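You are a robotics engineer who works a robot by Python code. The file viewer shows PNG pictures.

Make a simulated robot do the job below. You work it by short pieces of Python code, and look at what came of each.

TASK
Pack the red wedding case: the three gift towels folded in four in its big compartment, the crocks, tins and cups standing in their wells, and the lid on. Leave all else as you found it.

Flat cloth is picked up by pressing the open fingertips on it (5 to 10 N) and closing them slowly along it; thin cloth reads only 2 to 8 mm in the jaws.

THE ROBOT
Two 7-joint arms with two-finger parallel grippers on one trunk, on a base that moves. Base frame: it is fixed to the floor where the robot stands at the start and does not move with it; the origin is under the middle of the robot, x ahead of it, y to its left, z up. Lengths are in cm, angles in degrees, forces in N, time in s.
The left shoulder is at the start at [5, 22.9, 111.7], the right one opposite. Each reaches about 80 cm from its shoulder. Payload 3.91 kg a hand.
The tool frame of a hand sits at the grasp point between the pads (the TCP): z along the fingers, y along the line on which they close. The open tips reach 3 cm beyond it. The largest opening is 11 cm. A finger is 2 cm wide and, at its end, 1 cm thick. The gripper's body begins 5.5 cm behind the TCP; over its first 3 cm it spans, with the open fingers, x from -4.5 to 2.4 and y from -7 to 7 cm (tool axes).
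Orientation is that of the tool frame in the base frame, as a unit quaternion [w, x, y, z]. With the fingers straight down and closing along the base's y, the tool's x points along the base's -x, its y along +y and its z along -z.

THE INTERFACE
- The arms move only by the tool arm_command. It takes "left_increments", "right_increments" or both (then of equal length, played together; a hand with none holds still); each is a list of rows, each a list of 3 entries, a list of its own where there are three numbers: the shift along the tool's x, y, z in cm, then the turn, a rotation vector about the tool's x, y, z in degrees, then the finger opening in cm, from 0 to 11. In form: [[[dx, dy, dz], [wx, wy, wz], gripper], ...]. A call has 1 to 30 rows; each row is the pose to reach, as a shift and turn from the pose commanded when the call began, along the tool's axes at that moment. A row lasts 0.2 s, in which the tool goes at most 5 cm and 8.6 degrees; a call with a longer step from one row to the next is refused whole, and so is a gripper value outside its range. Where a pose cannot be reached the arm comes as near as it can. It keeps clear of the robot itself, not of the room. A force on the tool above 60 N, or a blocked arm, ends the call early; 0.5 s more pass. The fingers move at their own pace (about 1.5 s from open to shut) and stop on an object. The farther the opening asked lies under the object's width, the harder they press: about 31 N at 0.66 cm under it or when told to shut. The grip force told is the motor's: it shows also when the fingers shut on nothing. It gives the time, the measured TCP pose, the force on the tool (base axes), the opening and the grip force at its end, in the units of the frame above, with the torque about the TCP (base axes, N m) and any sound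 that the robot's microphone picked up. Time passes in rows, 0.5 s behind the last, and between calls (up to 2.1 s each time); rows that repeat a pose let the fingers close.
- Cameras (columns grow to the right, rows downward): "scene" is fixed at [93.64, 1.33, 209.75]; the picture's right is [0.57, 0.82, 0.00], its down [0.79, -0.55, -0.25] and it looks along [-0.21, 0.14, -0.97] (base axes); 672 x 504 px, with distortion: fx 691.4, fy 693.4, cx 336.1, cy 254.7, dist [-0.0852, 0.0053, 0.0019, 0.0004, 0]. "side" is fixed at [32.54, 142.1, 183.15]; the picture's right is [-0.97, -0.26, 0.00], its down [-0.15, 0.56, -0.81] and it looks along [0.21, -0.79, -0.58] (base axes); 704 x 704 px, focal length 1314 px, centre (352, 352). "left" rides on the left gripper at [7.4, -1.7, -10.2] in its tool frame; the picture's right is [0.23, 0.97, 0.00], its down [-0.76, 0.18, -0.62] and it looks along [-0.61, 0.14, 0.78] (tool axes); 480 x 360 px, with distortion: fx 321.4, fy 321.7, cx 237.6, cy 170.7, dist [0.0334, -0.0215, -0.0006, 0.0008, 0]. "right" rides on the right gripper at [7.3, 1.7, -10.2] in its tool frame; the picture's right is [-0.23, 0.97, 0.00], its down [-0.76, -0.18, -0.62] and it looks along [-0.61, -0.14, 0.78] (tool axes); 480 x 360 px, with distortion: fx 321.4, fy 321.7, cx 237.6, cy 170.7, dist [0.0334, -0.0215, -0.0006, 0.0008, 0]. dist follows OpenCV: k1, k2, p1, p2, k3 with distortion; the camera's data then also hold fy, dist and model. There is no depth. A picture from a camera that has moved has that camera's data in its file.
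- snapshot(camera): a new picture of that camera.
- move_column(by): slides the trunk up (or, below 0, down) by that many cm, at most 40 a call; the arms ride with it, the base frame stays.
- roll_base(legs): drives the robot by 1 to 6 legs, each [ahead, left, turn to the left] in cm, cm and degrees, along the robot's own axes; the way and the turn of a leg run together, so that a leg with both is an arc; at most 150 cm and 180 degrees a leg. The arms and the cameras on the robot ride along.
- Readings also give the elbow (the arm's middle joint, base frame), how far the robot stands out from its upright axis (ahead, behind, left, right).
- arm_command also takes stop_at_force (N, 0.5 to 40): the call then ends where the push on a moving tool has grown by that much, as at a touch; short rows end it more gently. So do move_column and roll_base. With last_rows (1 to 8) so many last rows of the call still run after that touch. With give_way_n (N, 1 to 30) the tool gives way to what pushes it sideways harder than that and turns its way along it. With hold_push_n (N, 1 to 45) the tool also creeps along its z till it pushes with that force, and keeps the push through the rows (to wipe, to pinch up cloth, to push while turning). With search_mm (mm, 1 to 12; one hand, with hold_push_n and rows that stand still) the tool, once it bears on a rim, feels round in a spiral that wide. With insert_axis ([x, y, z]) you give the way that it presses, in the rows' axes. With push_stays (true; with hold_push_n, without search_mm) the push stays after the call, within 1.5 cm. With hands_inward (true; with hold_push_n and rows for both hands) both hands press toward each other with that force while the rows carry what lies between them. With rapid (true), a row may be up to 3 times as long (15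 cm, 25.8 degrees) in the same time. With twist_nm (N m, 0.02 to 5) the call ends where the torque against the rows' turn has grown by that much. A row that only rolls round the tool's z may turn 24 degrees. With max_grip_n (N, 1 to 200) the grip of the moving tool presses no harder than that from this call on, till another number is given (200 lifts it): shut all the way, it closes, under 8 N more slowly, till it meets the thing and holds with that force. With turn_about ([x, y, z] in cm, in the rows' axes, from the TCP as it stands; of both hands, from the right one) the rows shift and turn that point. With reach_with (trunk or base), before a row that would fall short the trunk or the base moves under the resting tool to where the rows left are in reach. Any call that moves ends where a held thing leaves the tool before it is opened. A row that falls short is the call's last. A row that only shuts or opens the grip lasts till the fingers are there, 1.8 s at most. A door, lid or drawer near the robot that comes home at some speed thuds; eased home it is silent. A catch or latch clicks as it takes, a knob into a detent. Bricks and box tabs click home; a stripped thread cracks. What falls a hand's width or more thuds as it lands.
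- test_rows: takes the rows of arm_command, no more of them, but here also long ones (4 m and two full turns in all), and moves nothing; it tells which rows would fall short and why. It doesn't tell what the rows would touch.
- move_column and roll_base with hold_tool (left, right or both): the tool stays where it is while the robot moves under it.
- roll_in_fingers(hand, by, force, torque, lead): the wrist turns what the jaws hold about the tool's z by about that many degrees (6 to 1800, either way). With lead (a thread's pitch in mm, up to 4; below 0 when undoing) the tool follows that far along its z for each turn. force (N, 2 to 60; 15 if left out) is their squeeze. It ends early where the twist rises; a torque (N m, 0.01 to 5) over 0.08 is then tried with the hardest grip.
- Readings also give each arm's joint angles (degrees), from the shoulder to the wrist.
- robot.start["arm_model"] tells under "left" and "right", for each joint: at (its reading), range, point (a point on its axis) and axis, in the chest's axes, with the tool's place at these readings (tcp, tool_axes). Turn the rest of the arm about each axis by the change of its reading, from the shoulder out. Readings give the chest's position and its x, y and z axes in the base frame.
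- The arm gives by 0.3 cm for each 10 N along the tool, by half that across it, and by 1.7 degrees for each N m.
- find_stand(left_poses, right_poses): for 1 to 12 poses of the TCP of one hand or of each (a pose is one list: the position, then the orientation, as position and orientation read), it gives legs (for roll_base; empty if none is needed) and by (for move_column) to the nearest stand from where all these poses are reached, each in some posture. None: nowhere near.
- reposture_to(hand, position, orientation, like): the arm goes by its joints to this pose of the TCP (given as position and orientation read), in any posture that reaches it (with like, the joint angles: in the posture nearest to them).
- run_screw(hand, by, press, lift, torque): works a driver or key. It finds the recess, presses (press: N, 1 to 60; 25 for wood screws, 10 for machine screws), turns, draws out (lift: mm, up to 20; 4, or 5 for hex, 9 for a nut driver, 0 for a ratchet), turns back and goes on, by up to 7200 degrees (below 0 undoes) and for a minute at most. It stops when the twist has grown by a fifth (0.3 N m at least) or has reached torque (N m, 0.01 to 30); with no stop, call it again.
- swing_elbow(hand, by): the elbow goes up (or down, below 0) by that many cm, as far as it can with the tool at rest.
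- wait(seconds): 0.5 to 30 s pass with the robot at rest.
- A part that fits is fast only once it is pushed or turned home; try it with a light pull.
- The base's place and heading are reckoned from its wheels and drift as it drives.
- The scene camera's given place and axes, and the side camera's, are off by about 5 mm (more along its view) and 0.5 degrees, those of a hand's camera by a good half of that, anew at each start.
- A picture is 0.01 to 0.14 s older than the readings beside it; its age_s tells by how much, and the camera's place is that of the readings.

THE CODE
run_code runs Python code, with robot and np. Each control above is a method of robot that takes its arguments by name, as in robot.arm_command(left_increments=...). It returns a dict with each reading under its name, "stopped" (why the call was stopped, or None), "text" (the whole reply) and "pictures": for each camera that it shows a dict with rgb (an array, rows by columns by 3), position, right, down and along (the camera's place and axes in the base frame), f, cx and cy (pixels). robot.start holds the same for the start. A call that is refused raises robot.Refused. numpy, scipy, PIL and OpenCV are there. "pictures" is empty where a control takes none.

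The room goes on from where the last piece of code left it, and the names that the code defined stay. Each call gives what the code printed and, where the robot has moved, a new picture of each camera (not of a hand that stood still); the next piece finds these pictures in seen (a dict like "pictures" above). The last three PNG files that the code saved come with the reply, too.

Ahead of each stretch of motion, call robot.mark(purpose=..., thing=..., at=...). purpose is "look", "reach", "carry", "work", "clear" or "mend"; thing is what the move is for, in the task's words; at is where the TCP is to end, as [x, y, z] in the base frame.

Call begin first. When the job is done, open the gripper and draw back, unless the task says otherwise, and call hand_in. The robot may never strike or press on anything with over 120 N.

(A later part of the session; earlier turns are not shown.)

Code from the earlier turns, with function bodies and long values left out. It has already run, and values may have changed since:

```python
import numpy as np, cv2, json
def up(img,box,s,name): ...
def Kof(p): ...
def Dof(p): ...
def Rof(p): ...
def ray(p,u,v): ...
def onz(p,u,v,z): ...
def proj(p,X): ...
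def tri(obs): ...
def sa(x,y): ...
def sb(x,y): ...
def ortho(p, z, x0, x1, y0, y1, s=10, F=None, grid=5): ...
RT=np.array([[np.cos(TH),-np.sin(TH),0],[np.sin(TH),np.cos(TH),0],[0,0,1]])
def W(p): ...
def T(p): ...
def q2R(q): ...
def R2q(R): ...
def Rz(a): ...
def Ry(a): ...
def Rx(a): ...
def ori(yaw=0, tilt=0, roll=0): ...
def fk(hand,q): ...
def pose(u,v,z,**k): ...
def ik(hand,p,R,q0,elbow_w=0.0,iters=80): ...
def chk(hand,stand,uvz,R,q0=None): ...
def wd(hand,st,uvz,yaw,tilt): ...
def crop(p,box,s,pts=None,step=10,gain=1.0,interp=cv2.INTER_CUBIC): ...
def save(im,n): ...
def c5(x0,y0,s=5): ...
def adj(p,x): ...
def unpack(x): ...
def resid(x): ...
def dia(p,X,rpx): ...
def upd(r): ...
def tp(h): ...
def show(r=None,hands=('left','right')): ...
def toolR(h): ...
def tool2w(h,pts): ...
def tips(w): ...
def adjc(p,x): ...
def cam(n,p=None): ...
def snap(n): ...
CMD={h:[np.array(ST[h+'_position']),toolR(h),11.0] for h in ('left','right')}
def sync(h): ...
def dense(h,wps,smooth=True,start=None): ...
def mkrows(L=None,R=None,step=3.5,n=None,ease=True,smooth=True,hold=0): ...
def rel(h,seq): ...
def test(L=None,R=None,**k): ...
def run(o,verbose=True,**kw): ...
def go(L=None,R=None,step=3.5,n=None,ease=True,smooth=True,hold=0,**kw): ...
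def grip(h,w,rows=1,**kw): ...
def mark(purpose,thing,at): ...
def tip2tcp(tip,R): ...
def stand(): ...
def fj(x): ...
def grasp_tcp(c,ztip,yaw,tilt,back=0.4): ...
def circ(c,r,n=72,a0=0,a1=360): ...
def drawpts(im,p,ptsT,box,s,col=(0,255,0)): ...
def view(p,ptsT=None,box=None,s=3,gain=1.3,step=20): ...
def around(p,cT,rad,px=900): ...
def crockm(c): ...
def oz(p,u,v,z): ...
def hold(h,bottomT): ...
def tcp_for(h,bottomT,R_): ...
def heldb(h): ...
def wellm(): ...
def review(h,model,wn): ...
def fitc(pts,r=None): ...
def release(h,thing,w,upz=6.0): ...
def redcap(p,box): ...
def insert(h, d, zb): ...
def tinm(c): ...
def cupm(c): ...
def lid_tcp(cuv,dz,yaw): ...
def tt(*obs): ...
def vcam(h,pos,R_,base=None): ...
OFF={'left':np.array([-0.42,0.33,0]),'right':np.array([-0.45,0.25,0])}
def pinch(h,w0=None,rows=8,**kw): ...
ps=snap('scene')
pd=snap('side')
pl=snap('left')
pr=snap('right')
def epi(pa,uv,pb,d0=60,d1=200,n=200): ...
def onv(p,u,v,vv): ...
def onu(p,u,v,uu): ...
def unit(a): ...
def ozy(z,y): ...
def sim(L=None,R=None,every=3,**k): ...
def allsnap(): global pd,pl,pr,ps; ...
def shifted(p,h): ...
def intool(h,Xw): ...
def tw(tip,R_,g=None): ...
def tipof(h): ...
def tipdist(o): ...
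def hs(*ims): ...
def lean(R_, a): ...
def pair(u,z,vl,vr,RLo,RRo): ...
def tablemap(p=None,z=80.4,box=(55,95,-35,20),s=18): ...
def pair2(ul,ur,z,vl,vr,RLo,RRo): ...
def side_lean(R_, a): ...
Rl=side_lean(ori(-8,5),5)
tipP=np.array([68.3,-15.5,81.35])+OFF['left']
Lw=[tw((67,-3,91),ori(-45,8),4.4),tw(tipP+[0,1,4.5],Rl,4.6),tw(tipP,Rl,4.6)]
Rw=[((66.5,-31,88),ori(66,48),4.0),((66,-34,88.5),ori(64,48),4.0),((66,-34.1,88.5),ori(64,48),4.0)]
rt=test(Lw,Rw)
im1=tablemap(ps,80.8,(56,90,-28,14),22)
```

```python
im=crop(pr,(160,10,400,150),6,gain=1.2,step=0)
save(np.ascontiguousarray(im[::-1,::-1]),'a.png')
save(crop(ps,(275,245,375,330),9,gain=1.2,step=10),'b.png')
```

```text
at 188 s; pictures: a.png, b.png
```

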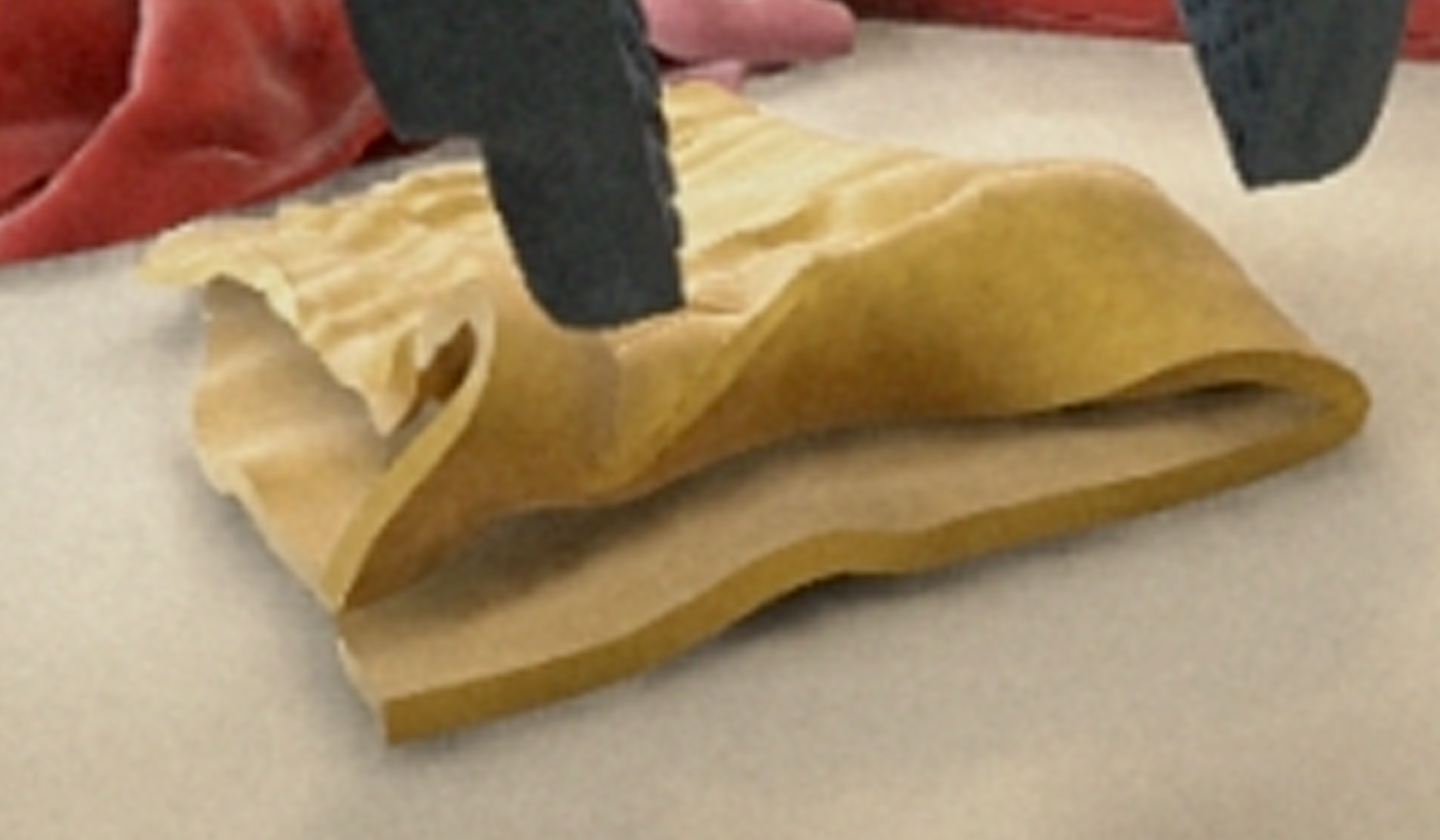

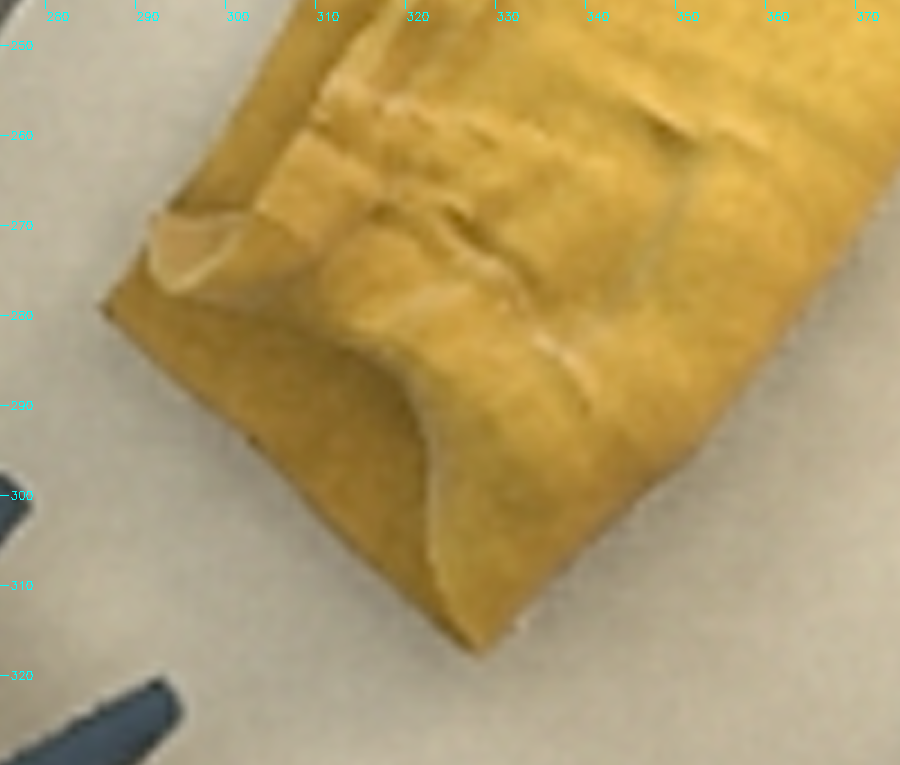

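```python
print(Rl.round(2),tipP)
Rw=[((68,-33,92),ori(40,38),4.0),((72,-38,101),ori(-20,0),4.0),((77,-37,108),ori(-90,-88),4.0)]
sim(R=Rw,every=3)
test(R=Rw)
test(L=Lw)
```

```text
[[-0.95 -0.28  0.12]
 [-0.29  0.96 -0.05]
 [-0.1  -0.09 -0.99]] [ 67.88 -15.17  81.35]
r 2 [ 67. -30.  90.] q [  89.   74. -128.  134. -139.   22. -153.] el [ 47. -63. 118.] wr [ 60. -41. 104.] 0.1 0.5
r 5 [ 68. -34.  93.] q [  85.   79. -113.  138. -131.   43. -142.] el [ 44. -64. 118.] wr [ 60. -40. 109.] 0.1 0.2
r 8 [ 70. -36.  96.] q [  86.   76. -100.  137. -115.   62. -132.] el [ 46. -64. 119.] wr [ 63. -39. 114.] 0.1 0.1
r 11 [ 71. -37.  99.] q [  89.   70.  -94.  129. -101.   78. -119.] el [ 49. -63. 119.] wr [ 67. -39. 117.] 0.0 0.0
r 14 [ 72. -38. 101.] q [ 101.   62. -102.  119.  -86.   85. -106.] el [ 53. -61. 122.] wr [ 72. -38. 120.] 0.0 0.0
r 17 [ 73. -38. 103.] q [  99.   64.  -99.  108.  -68.   84. -109.] el [ 52. -61. 122.] wr [ 76. -43. 121.] 0.0 0.0
r 20 [ 74. -38. 105.] q [  96.   65.  -98.   98.  -51.   84. -110.] el [ 52. -61. 121.] wr [ 79. -48. 120.] 0.0 0.0
r 23 [ 75. -38. 106.] q [  90.   66.  -95.   90.  -36.   84. -109.] el [ 51. -62. 120.] wr [ 80. -52. 117.] 0.0 0.0
r 26 [ 76. -38. 107.] q [  80.   67.  -88.   87.  -22.   81. -105.] el [ 50. -62. 117.] wr [ 79. -55. 113.] 0.0 0.0
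r 29 [ 77. -37. 108.] q [  68.   69.  -80.   89.   -9.   74. -102.] el [ 49. -62. 115.] wr [ 77. -56. 109.] 0.0 0.0
r 30 [ 77. -37. 108.] q [  66.   70.  -79.   89.   -7.   73. -101.] el [ 48. -63. 115.] wr [ 77. -56. 109.] 0.0 0.0
test 31 rows: every row is in reach
test 13 rows: every row is in reach
at 188 s; pictures: scene, side
```

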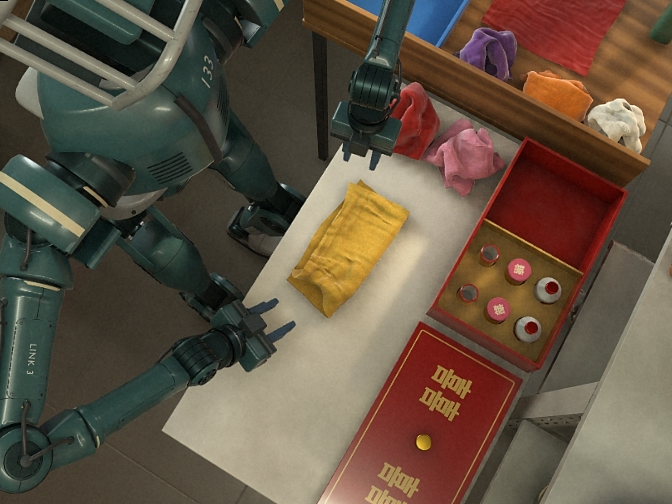

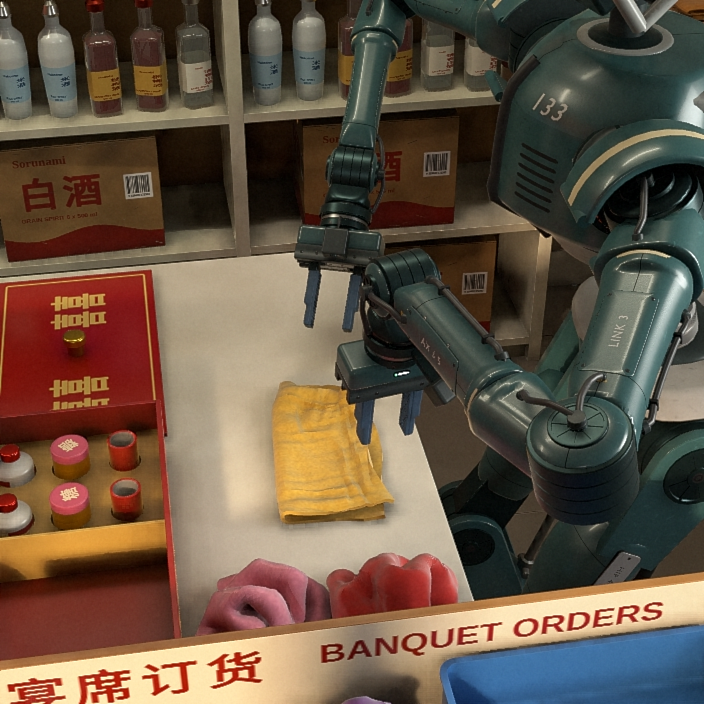

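```python
mark('mend','yellow towel',Lw[-1][0])
go(L=Lw,R=[((68,-34,91),ori(45,42),4.0)],step=3.5)
allsnap()
im=crop(pr,(100,0,420,200),4,gain=1.2,step=0)
save(np.ascontiguousarray(im[::-1,::-1]),'a.png')
```

```text
left T [ 67.7  -14.9   84.21] F [ 0.05 -0.13  0.2 ] w 4.49 gf 0.0 q [ 55.  15. -86. 106.  51. -88.  84.] elb [ 65.  17. 102.]
right T [ 67.94 -34.14  90.97] F [-1.45  0.44 -1.7 ] w 4.07 gf 0.1 q [  85.   82. -121.  135. -134.   26. -157.] elb [ 42. -64. 118.]
t 191.3 chest [ 34.13 -10.54 119.66] base [35.18, 4.64, 21.5]
  | left joints allow a turn about the tool's z of: [280.0, -120.0] | right joints allow a turn about the tool's z of: [330.0, -20.0]
at 191 s; pictures: scene, right, left, side, a.png
```

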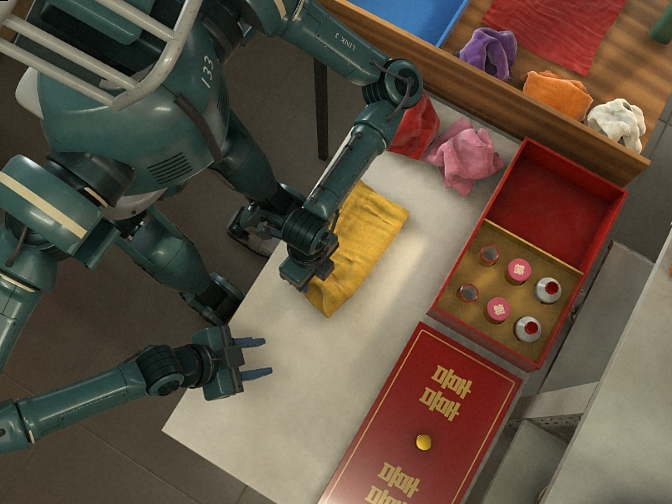

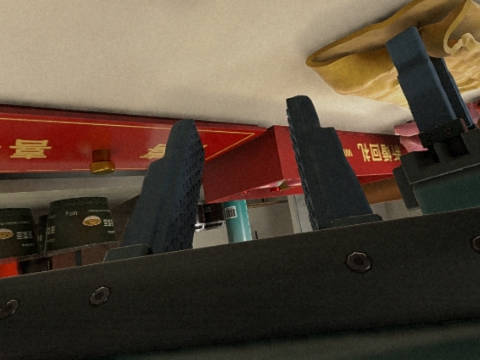

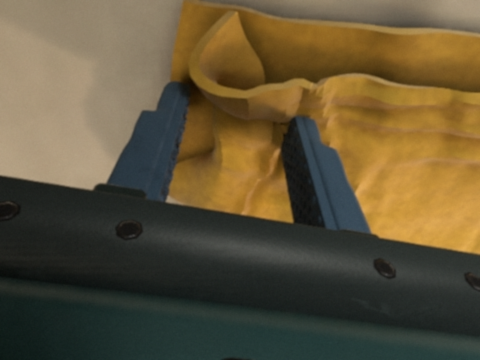

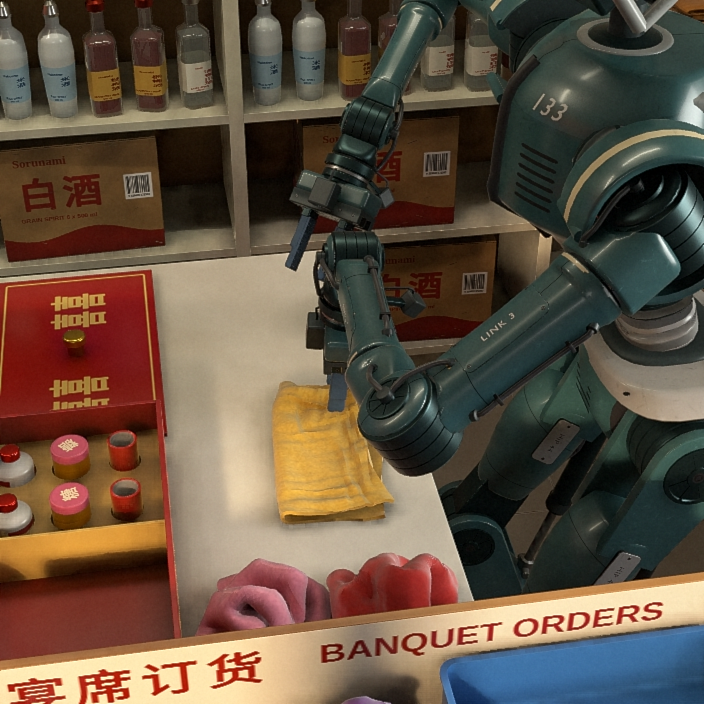

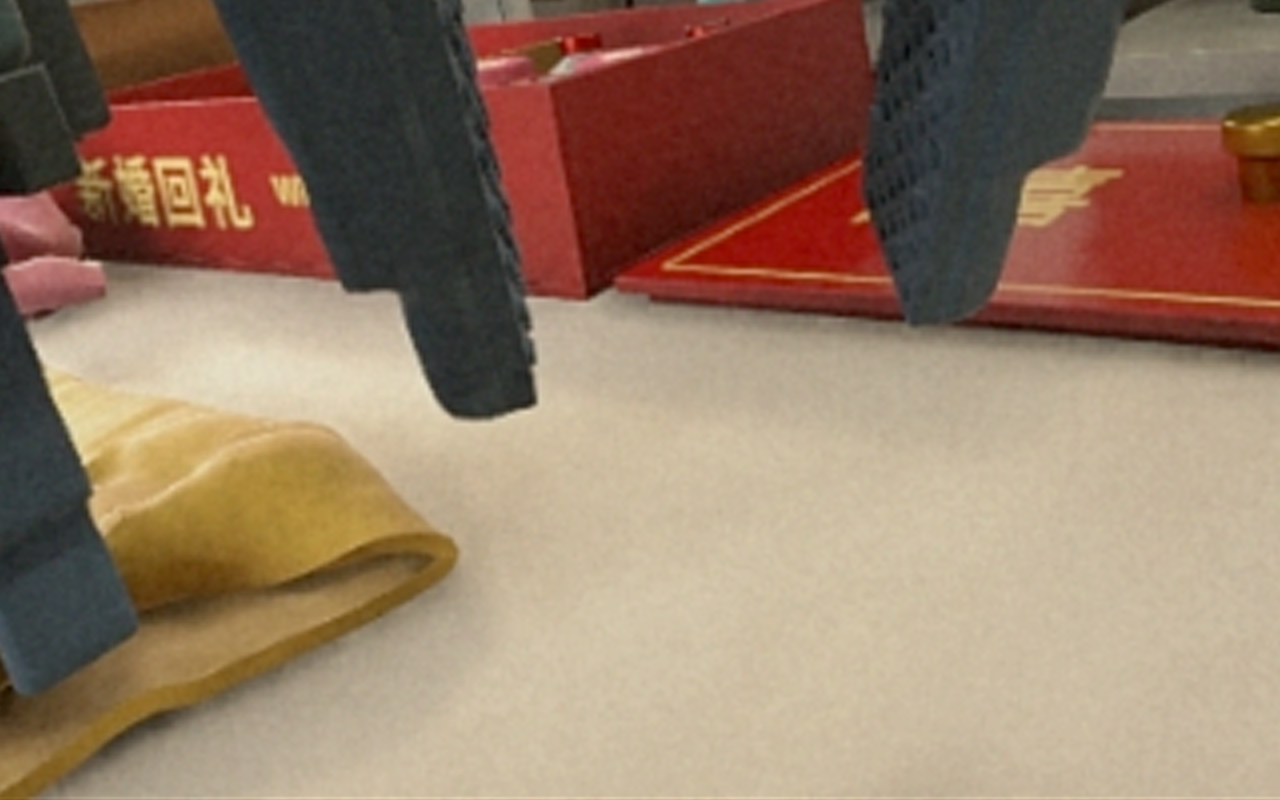

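```python
save(crop(pl,(120,0,380,220),4.5,gain=1.5,step=20),'a.png')
im=crop(pr,(290,0,480,140),6,gain=1.4,step=0)
save(np.ascontiguousarray(im[::-1,::-1]),'b.png')
q=shifted(pl,'left')
for nm,x,y,z in [('D',237,12,80.8),('C',185,0,80.4),('edge',263,68,80.8),('apex',228,95,83),('outer',192,65,82)]:
    print(nm,oz(q,x,y,z))
print(tipof('left')-OFF['left'])
```

```text
D [ 64.1  -15.95  80.8 ]
C [ 64.03 -18.05  80.4 ]
edge [ 66.17 -14.66  80.8 ]
apex [ 66.38 -15.87  83.  ]
outer [ 65.86 -17.46  82.  ]
[ 68.37 -15.52  81.23]
at 191 s; pictures: a.png, b.png
```

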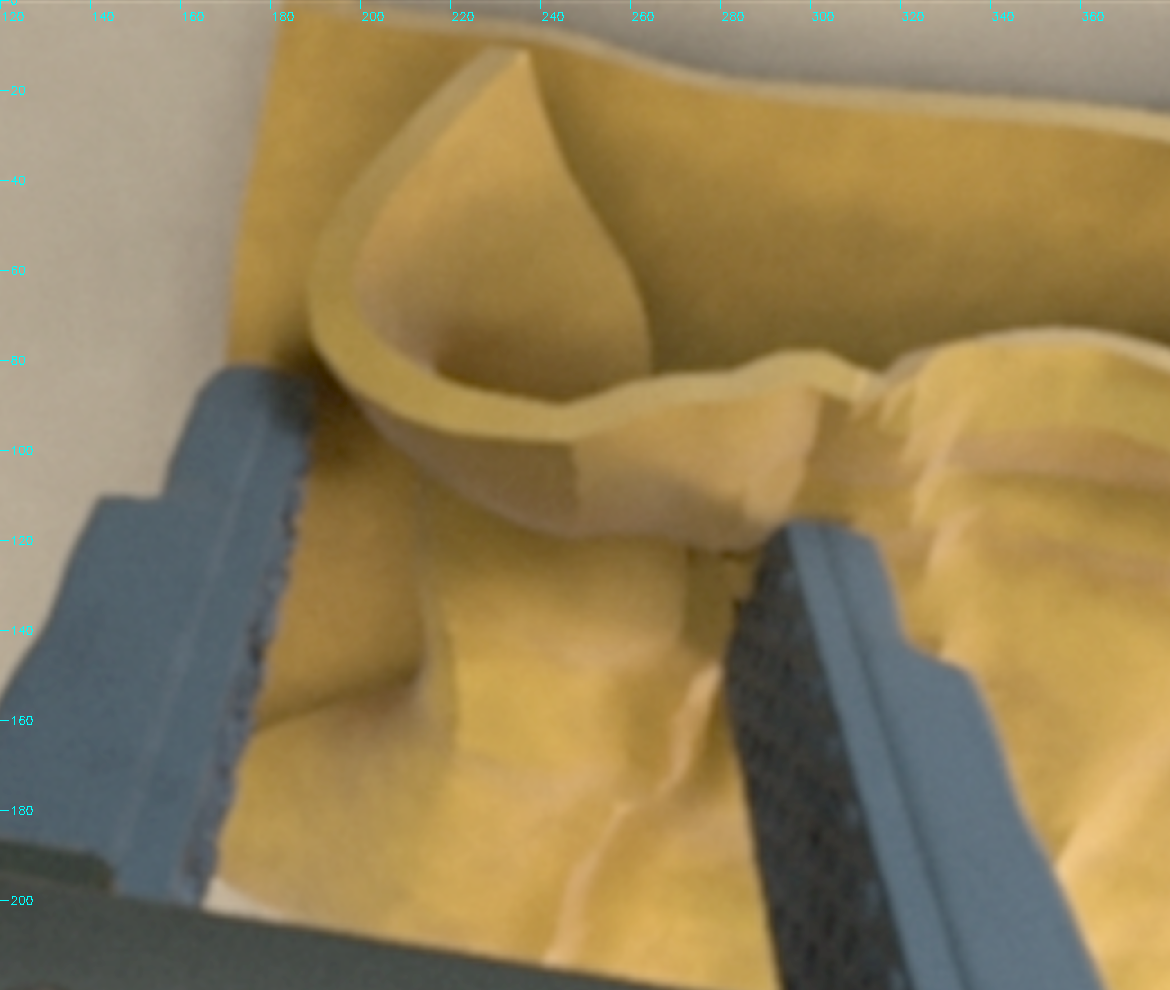

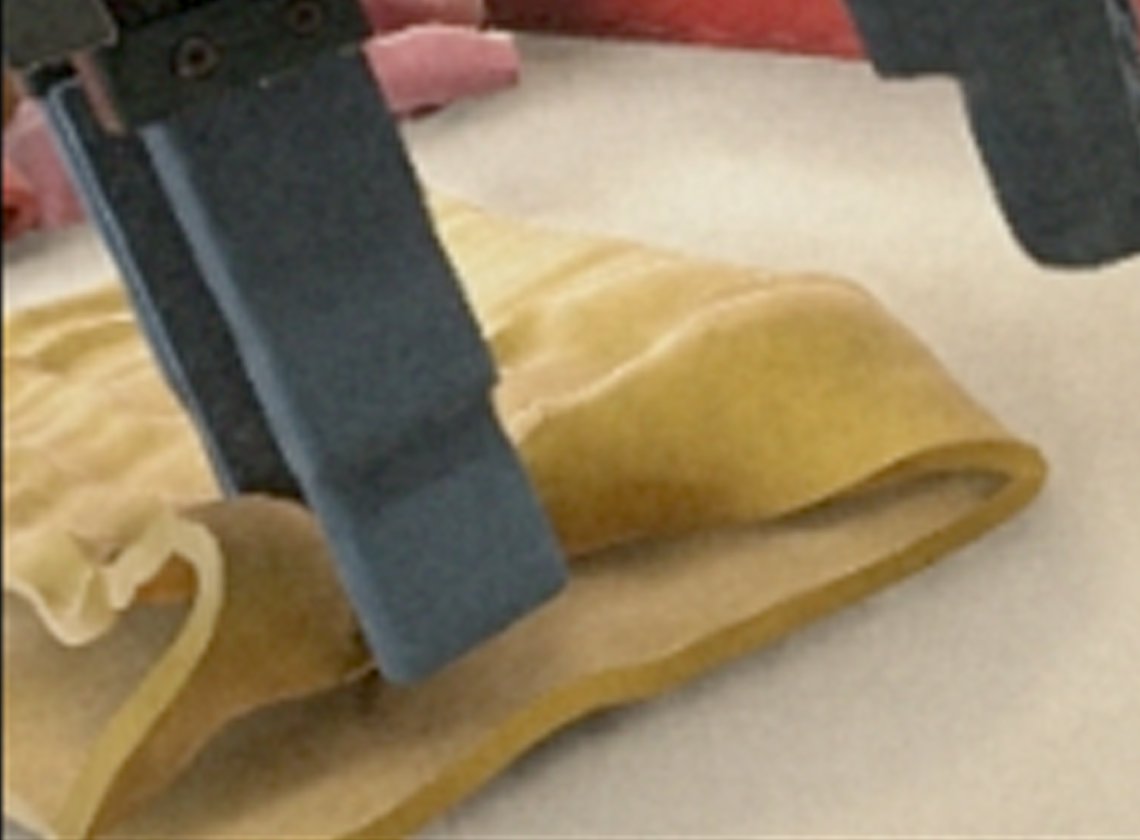

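```python
p0=T(CMD['left'][0])
go(L=[(p0+[0,0,-0.5],Rl,4.6)],stop_at_force=3)
pinch('left',rows=7)
allsnap()
save(crop(pl,(120,0,380,220),4,gain=1.5,step=20),'a.png')
im=crop(pr,(290,0,480,140),5,gain=1.4,step=0)
save(np.ascontiguousarray(im[::-1,::-1]),'b.png')
```

```text
left T [ 67.76 -14.84  83.76] F [-0.36 -0.06  1.  ] w 4.49 gf 0.1 q [ 54.  15. -86. 106.  50. -88.  84.] elb [ 65.  17. 102.]
t 191.9 chest [ 34.13 -10.54 119.67] base [35.18, 4.64, 21.5]
  | left joints allow a turn about the tool's z of: [280.0, -120.0]
left T [ 67.68 -14.84  83.77] F [0.04 0.09 0.6 ] w 0.68 gf 6.8 q [ 54.  15. -86. 106.  50. -88.  84.] elb [ 65.  17. 102.]
t 199.9 chest [ 34.13 -10.54 119.66] base [35.18, 4.64, 21.5]
  | left joints allow a turn about the tool's z of: [280.0, -120.0]
at 200 s; pictures: scene, left, side, a.png, b.png
```

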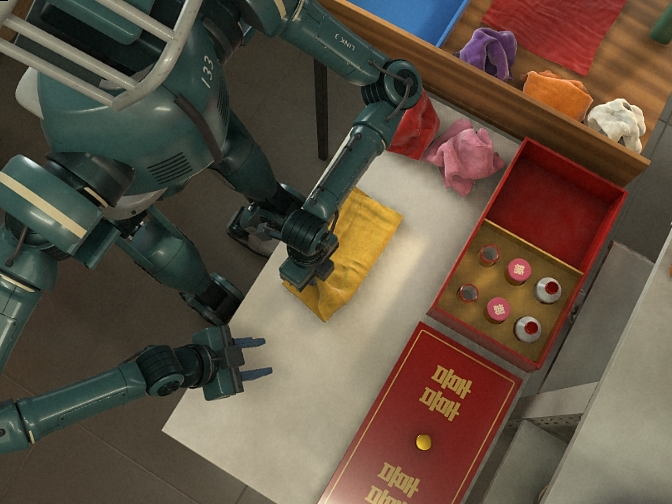

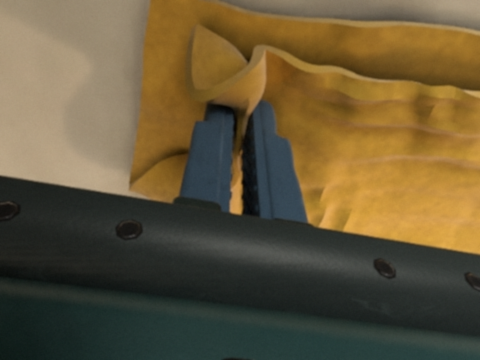

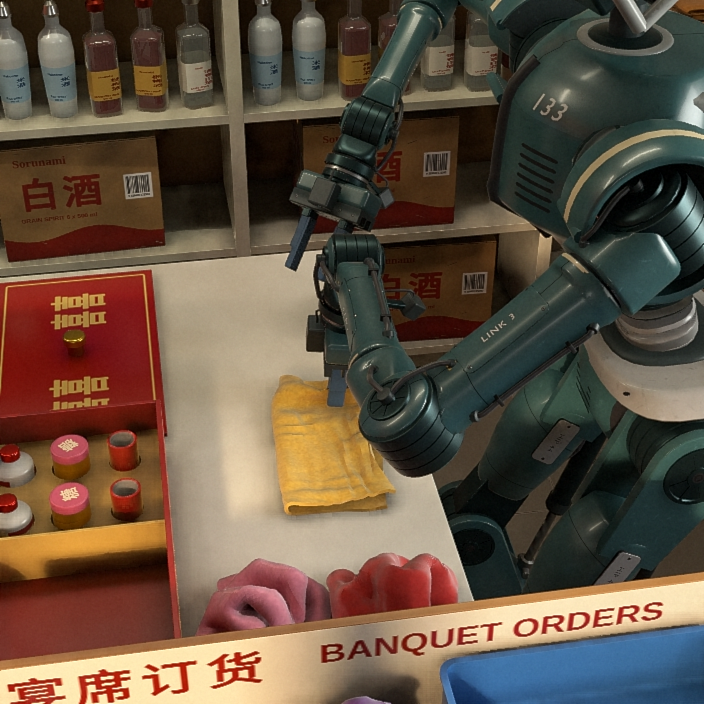

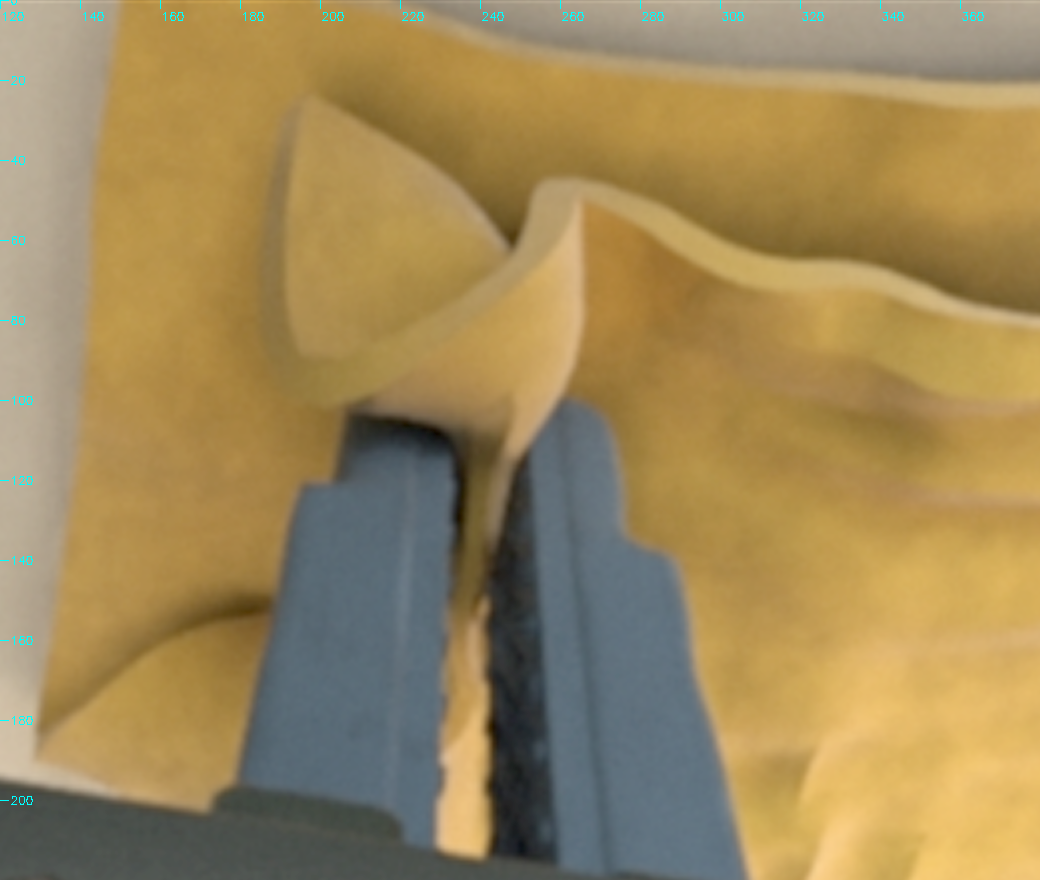

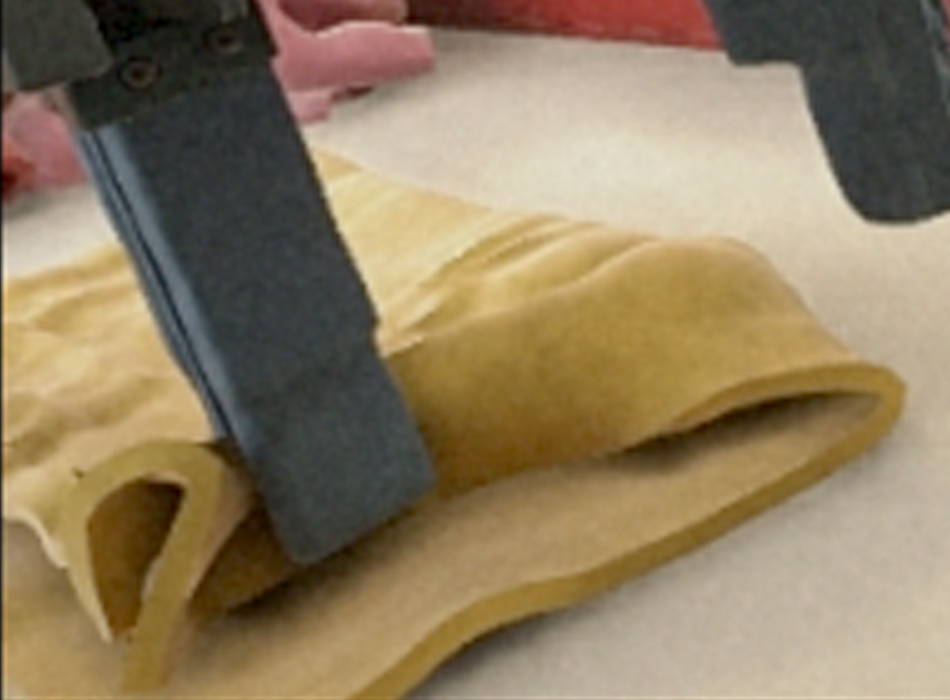

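```python
t0=tipof('left');print(t0)
R2=side_lean(ori(-8,5),40)
Lw=[tw(t0+[0.3,0.8,2.0],side_lean(ori(-8,5),18),0),tw(t0+[0.7,1.2,3.8],R2,0)]
test(L=Lw)
mark('mend','yellow towel',Lw[-1][0])
go(L=Lw,step=1.5)
allsnap()
save(crop(pl,(120,0,380,220),4,gain=1.5,step=20),'a.png')
im=crop(pr,(290,0,480,140),5,gain=1.4,step=0)
save(np.ascontiguousarray(im[::-1,::-1]),'b.png')
save(tablemap(ps,80.8,(56,90,-28,14),18),'c.png')
```

```text
[ 67.93 -15.12  80.79]
test 6 rows: every row is in reach
left T [ 68.49 -11.97  86.73] F [ 0.46 -0.43  0.  ] w 0.64 gf 6.0 q [ 43.  39. -76. 119.  55. -50.  70.] elb [ 59.  29. 102.]
t 202.9 chest [ 34.13 -10.55 119.65] base [35.19, 4.64, 21.5]
  | left joints allow a turn about the tool's z of: [360.0, -140.0]
at 203 s; pictures: scene, left, side, a.png, b.png, c.png
```

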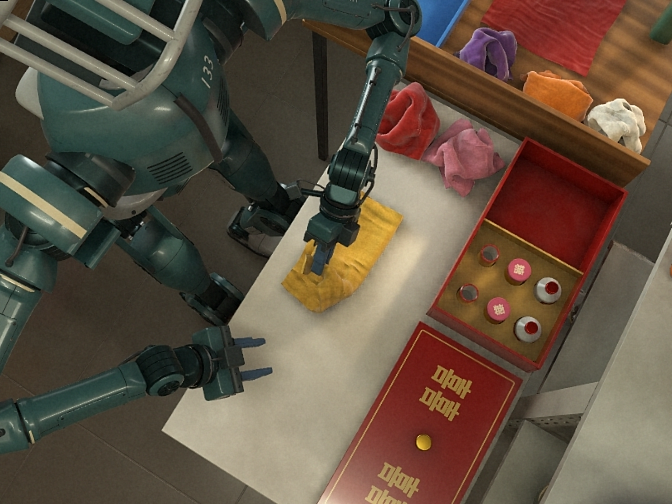

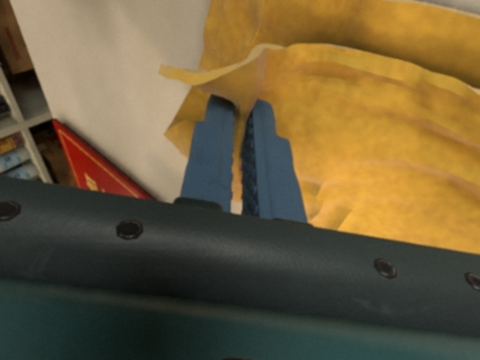

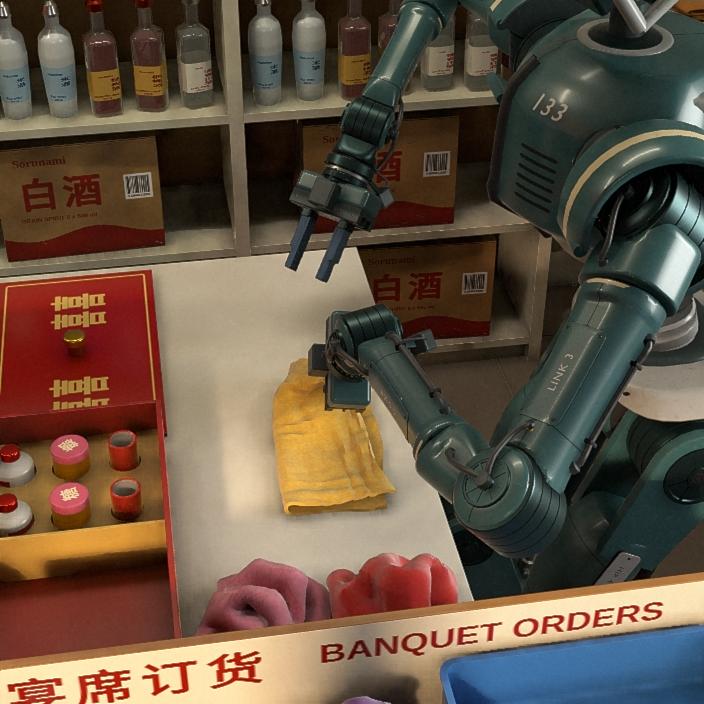

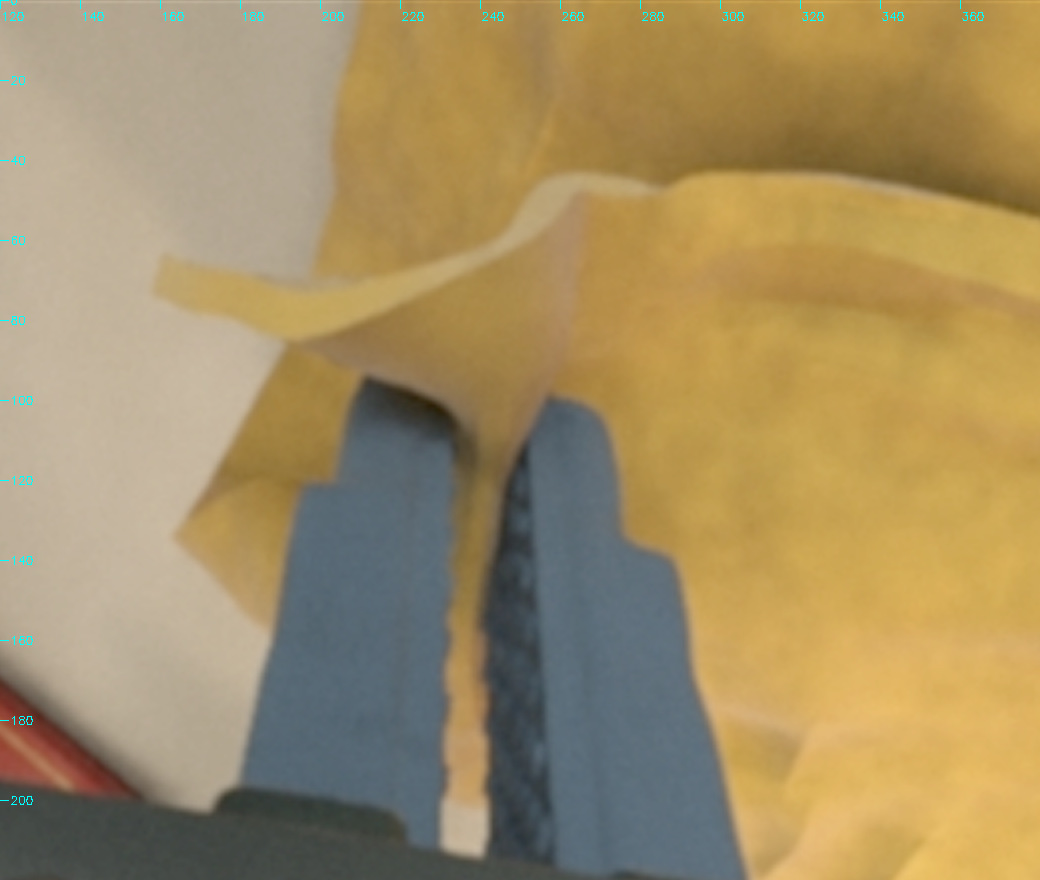

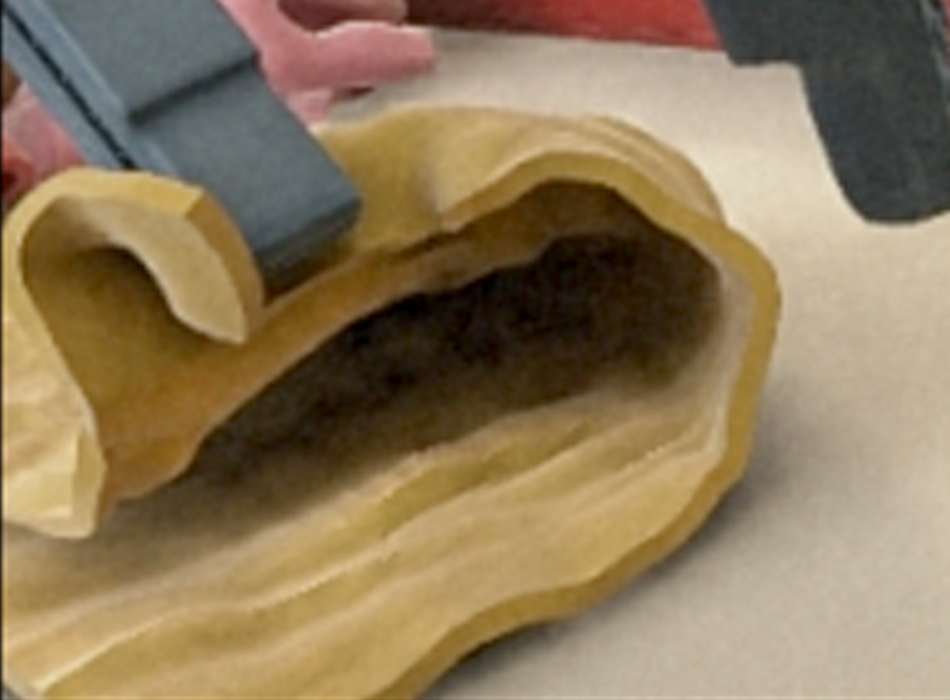

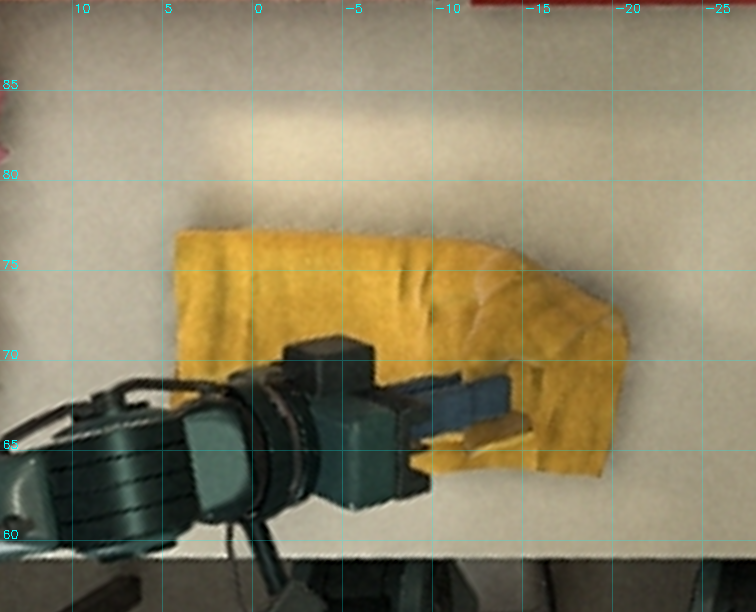

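```python
t0=tipof('left');print(t0)
R3=side_lean(ori(-8,5),32)
t1=np.array([67.6,-16.6,81.7])+OFF['left']
Lw=[tw(t0+[-0.5,-1.3,-1.0],side_lean(ori(-8,5),37),0),tw(t1,R3,0)]
mark('mend','yellow towel',Lw[-1][0])
go(L=Lw,step=1.2)
allsnap()
save(crop(pl,(100,0,380,220),4,gain=1.5,step=20),'a.png')
im=crop(pr,(270,0,480,140),5,gain=1.4,step=0)
save(np.ascontiguousarray(im[::-1,::-1]),'b.png')
save(tablemap(ps,80.8,(56,90,-28,14),18),'c.png')
```

```text
[ 68.76 -13.92  84.47]
left T [ 67.05 -14.65  84.11] F [ 0.45 -0.21  0.2 ] w 0.64 gf 6.3 q [ 43.  31. -80. 116.  47. -60.  77.] elb [ 60.  25. 100.]
t 204.4 chest [ 34.13 -10.53 119.65] base [35.18, 4.64, 21.5]
  | left joints allow a turn about the tool's z of: [340.0, -130.0]
at 204 s; pictures: scene, left, side, a.png, b.png, c.png
```

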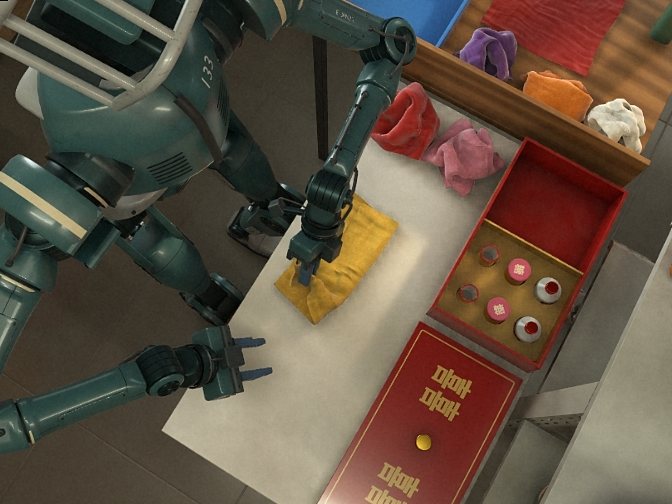

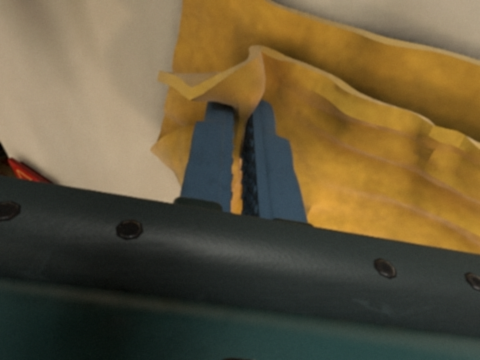

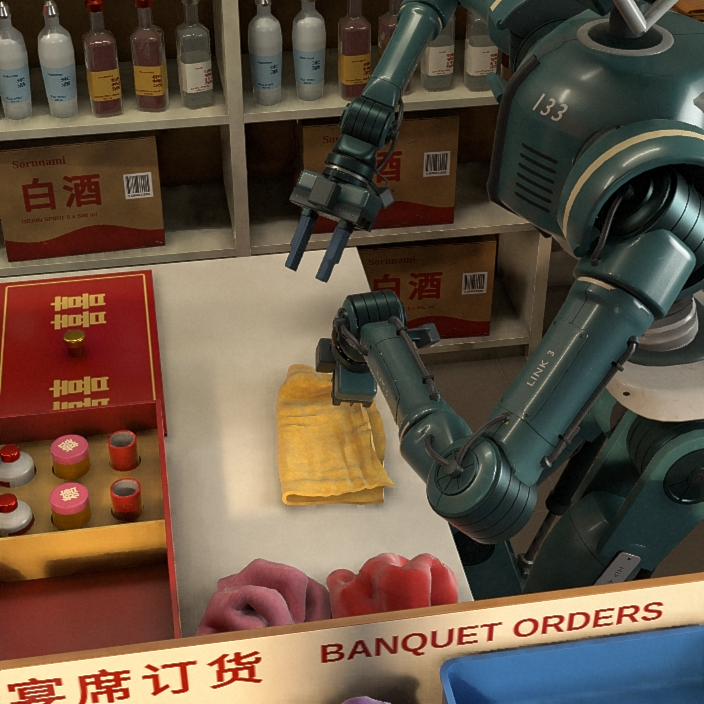

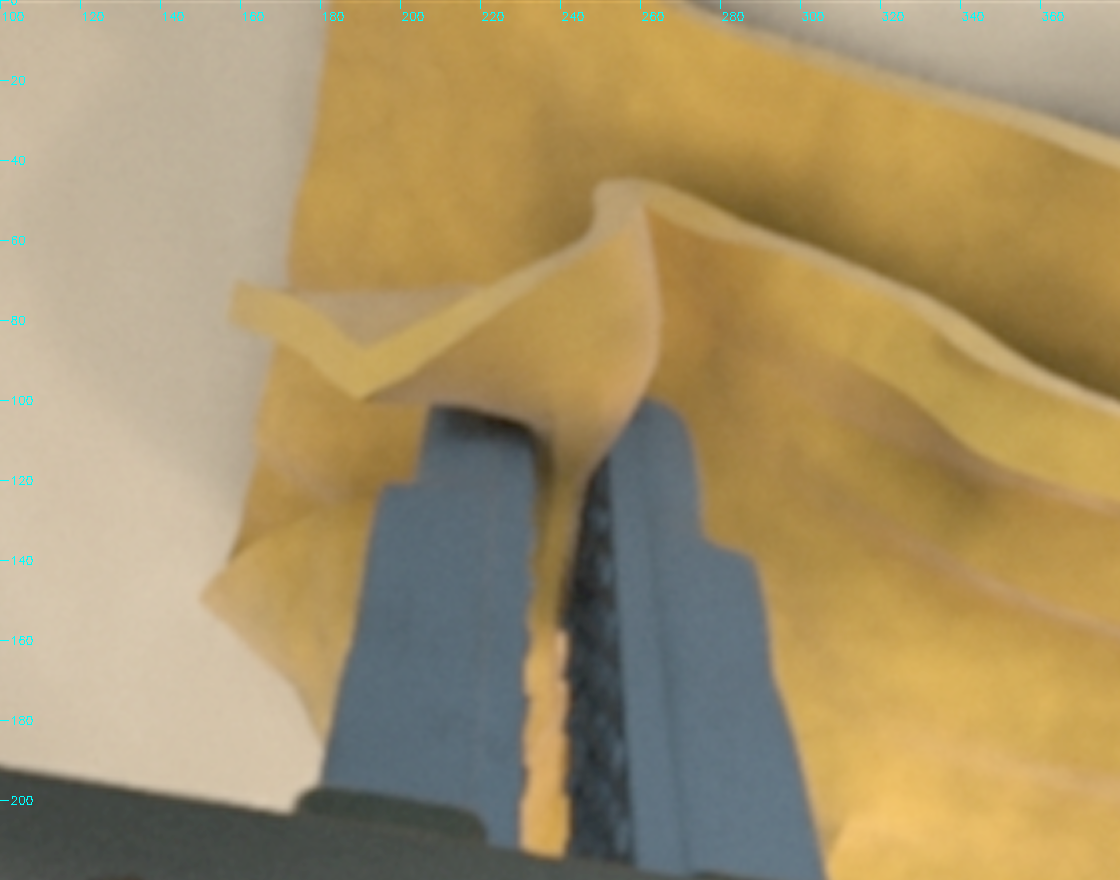

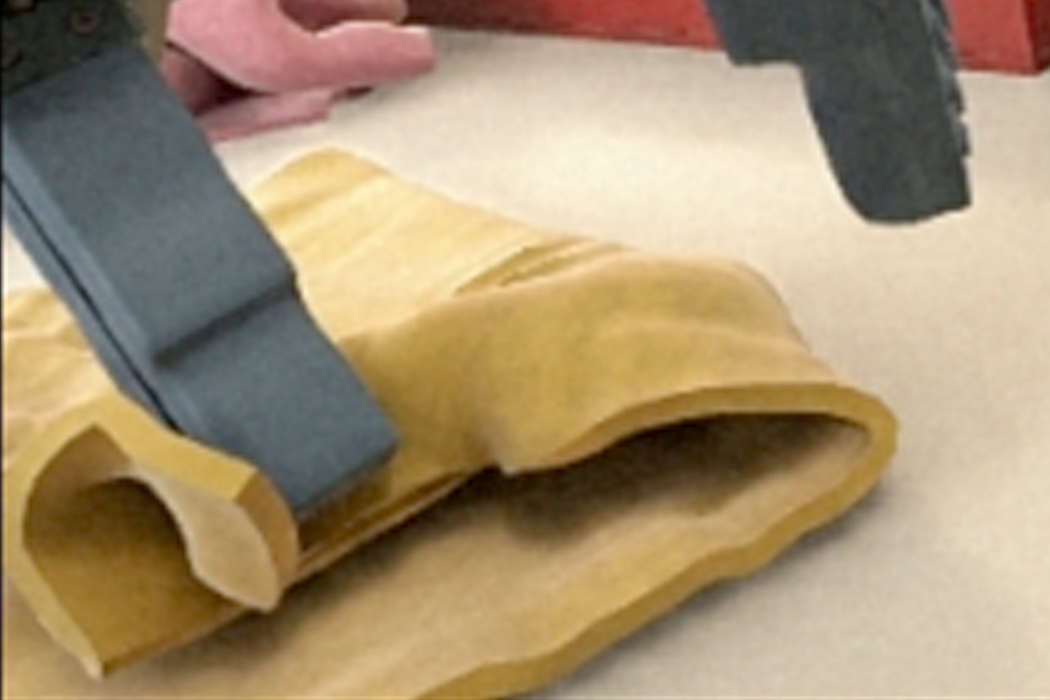

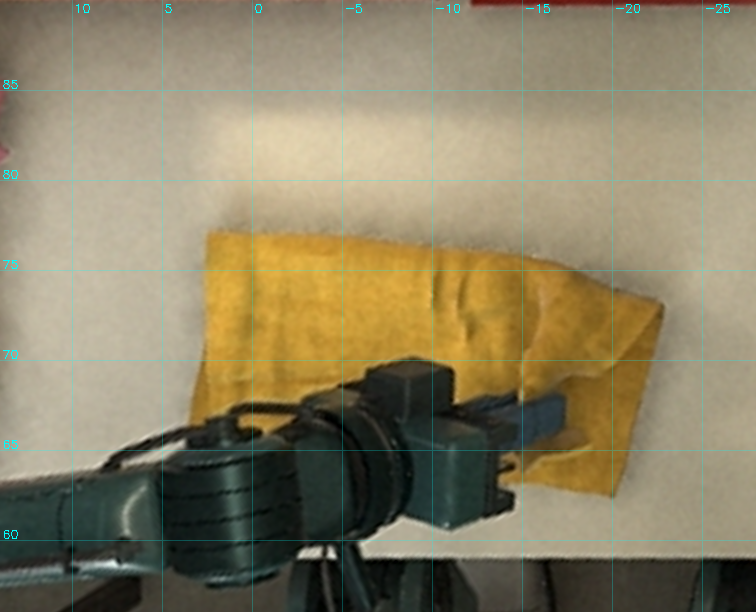

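```python
p0=T(CMD['left'][0]);R3=CMD['left'][1];ey=T(R3[:,1]);ez=T(R3[:,2])
Lw=[(p0-ey*1.0+[0,0,0.3],R3,2.6),(p0-ey*2.2+[0,0,0.5],R3,5.0)]
mark('mend','yellow towel',Lw[-1][0])
go(L=Lw,step=0.5,ease=False,hold=1)
allsnap()
save(crop(pl,(100,0,380,220),4,gain=1.5,step=20),'a.png')
im=crop(pr,(270,0,480,140),5,gain=1.4,step=0)
save(np.ascontiguousarray(im[::-1,::-1]),'b.png')
save(tablemap(ps,80.8,(56,90,-28,14),18),'c.png')
```

```text
left T [ 66.74 -16.45  85.79] F [ 0.41 -0.3  -0.1 ] w 5.04 gf 0.0 q [ 45.  27. -79. 116.  46. -63.  79.] elb [ 61.  24. 100.]
t 205.9 chest [ 34.13 -10.54 119.65] base [35.18, 4.64, 21.5]
  | left joints allow a turn about the tool's z of: [350.0, -130.0]
at 206 s; pictures: scene, left, side, a.png, b.png, c.png
```

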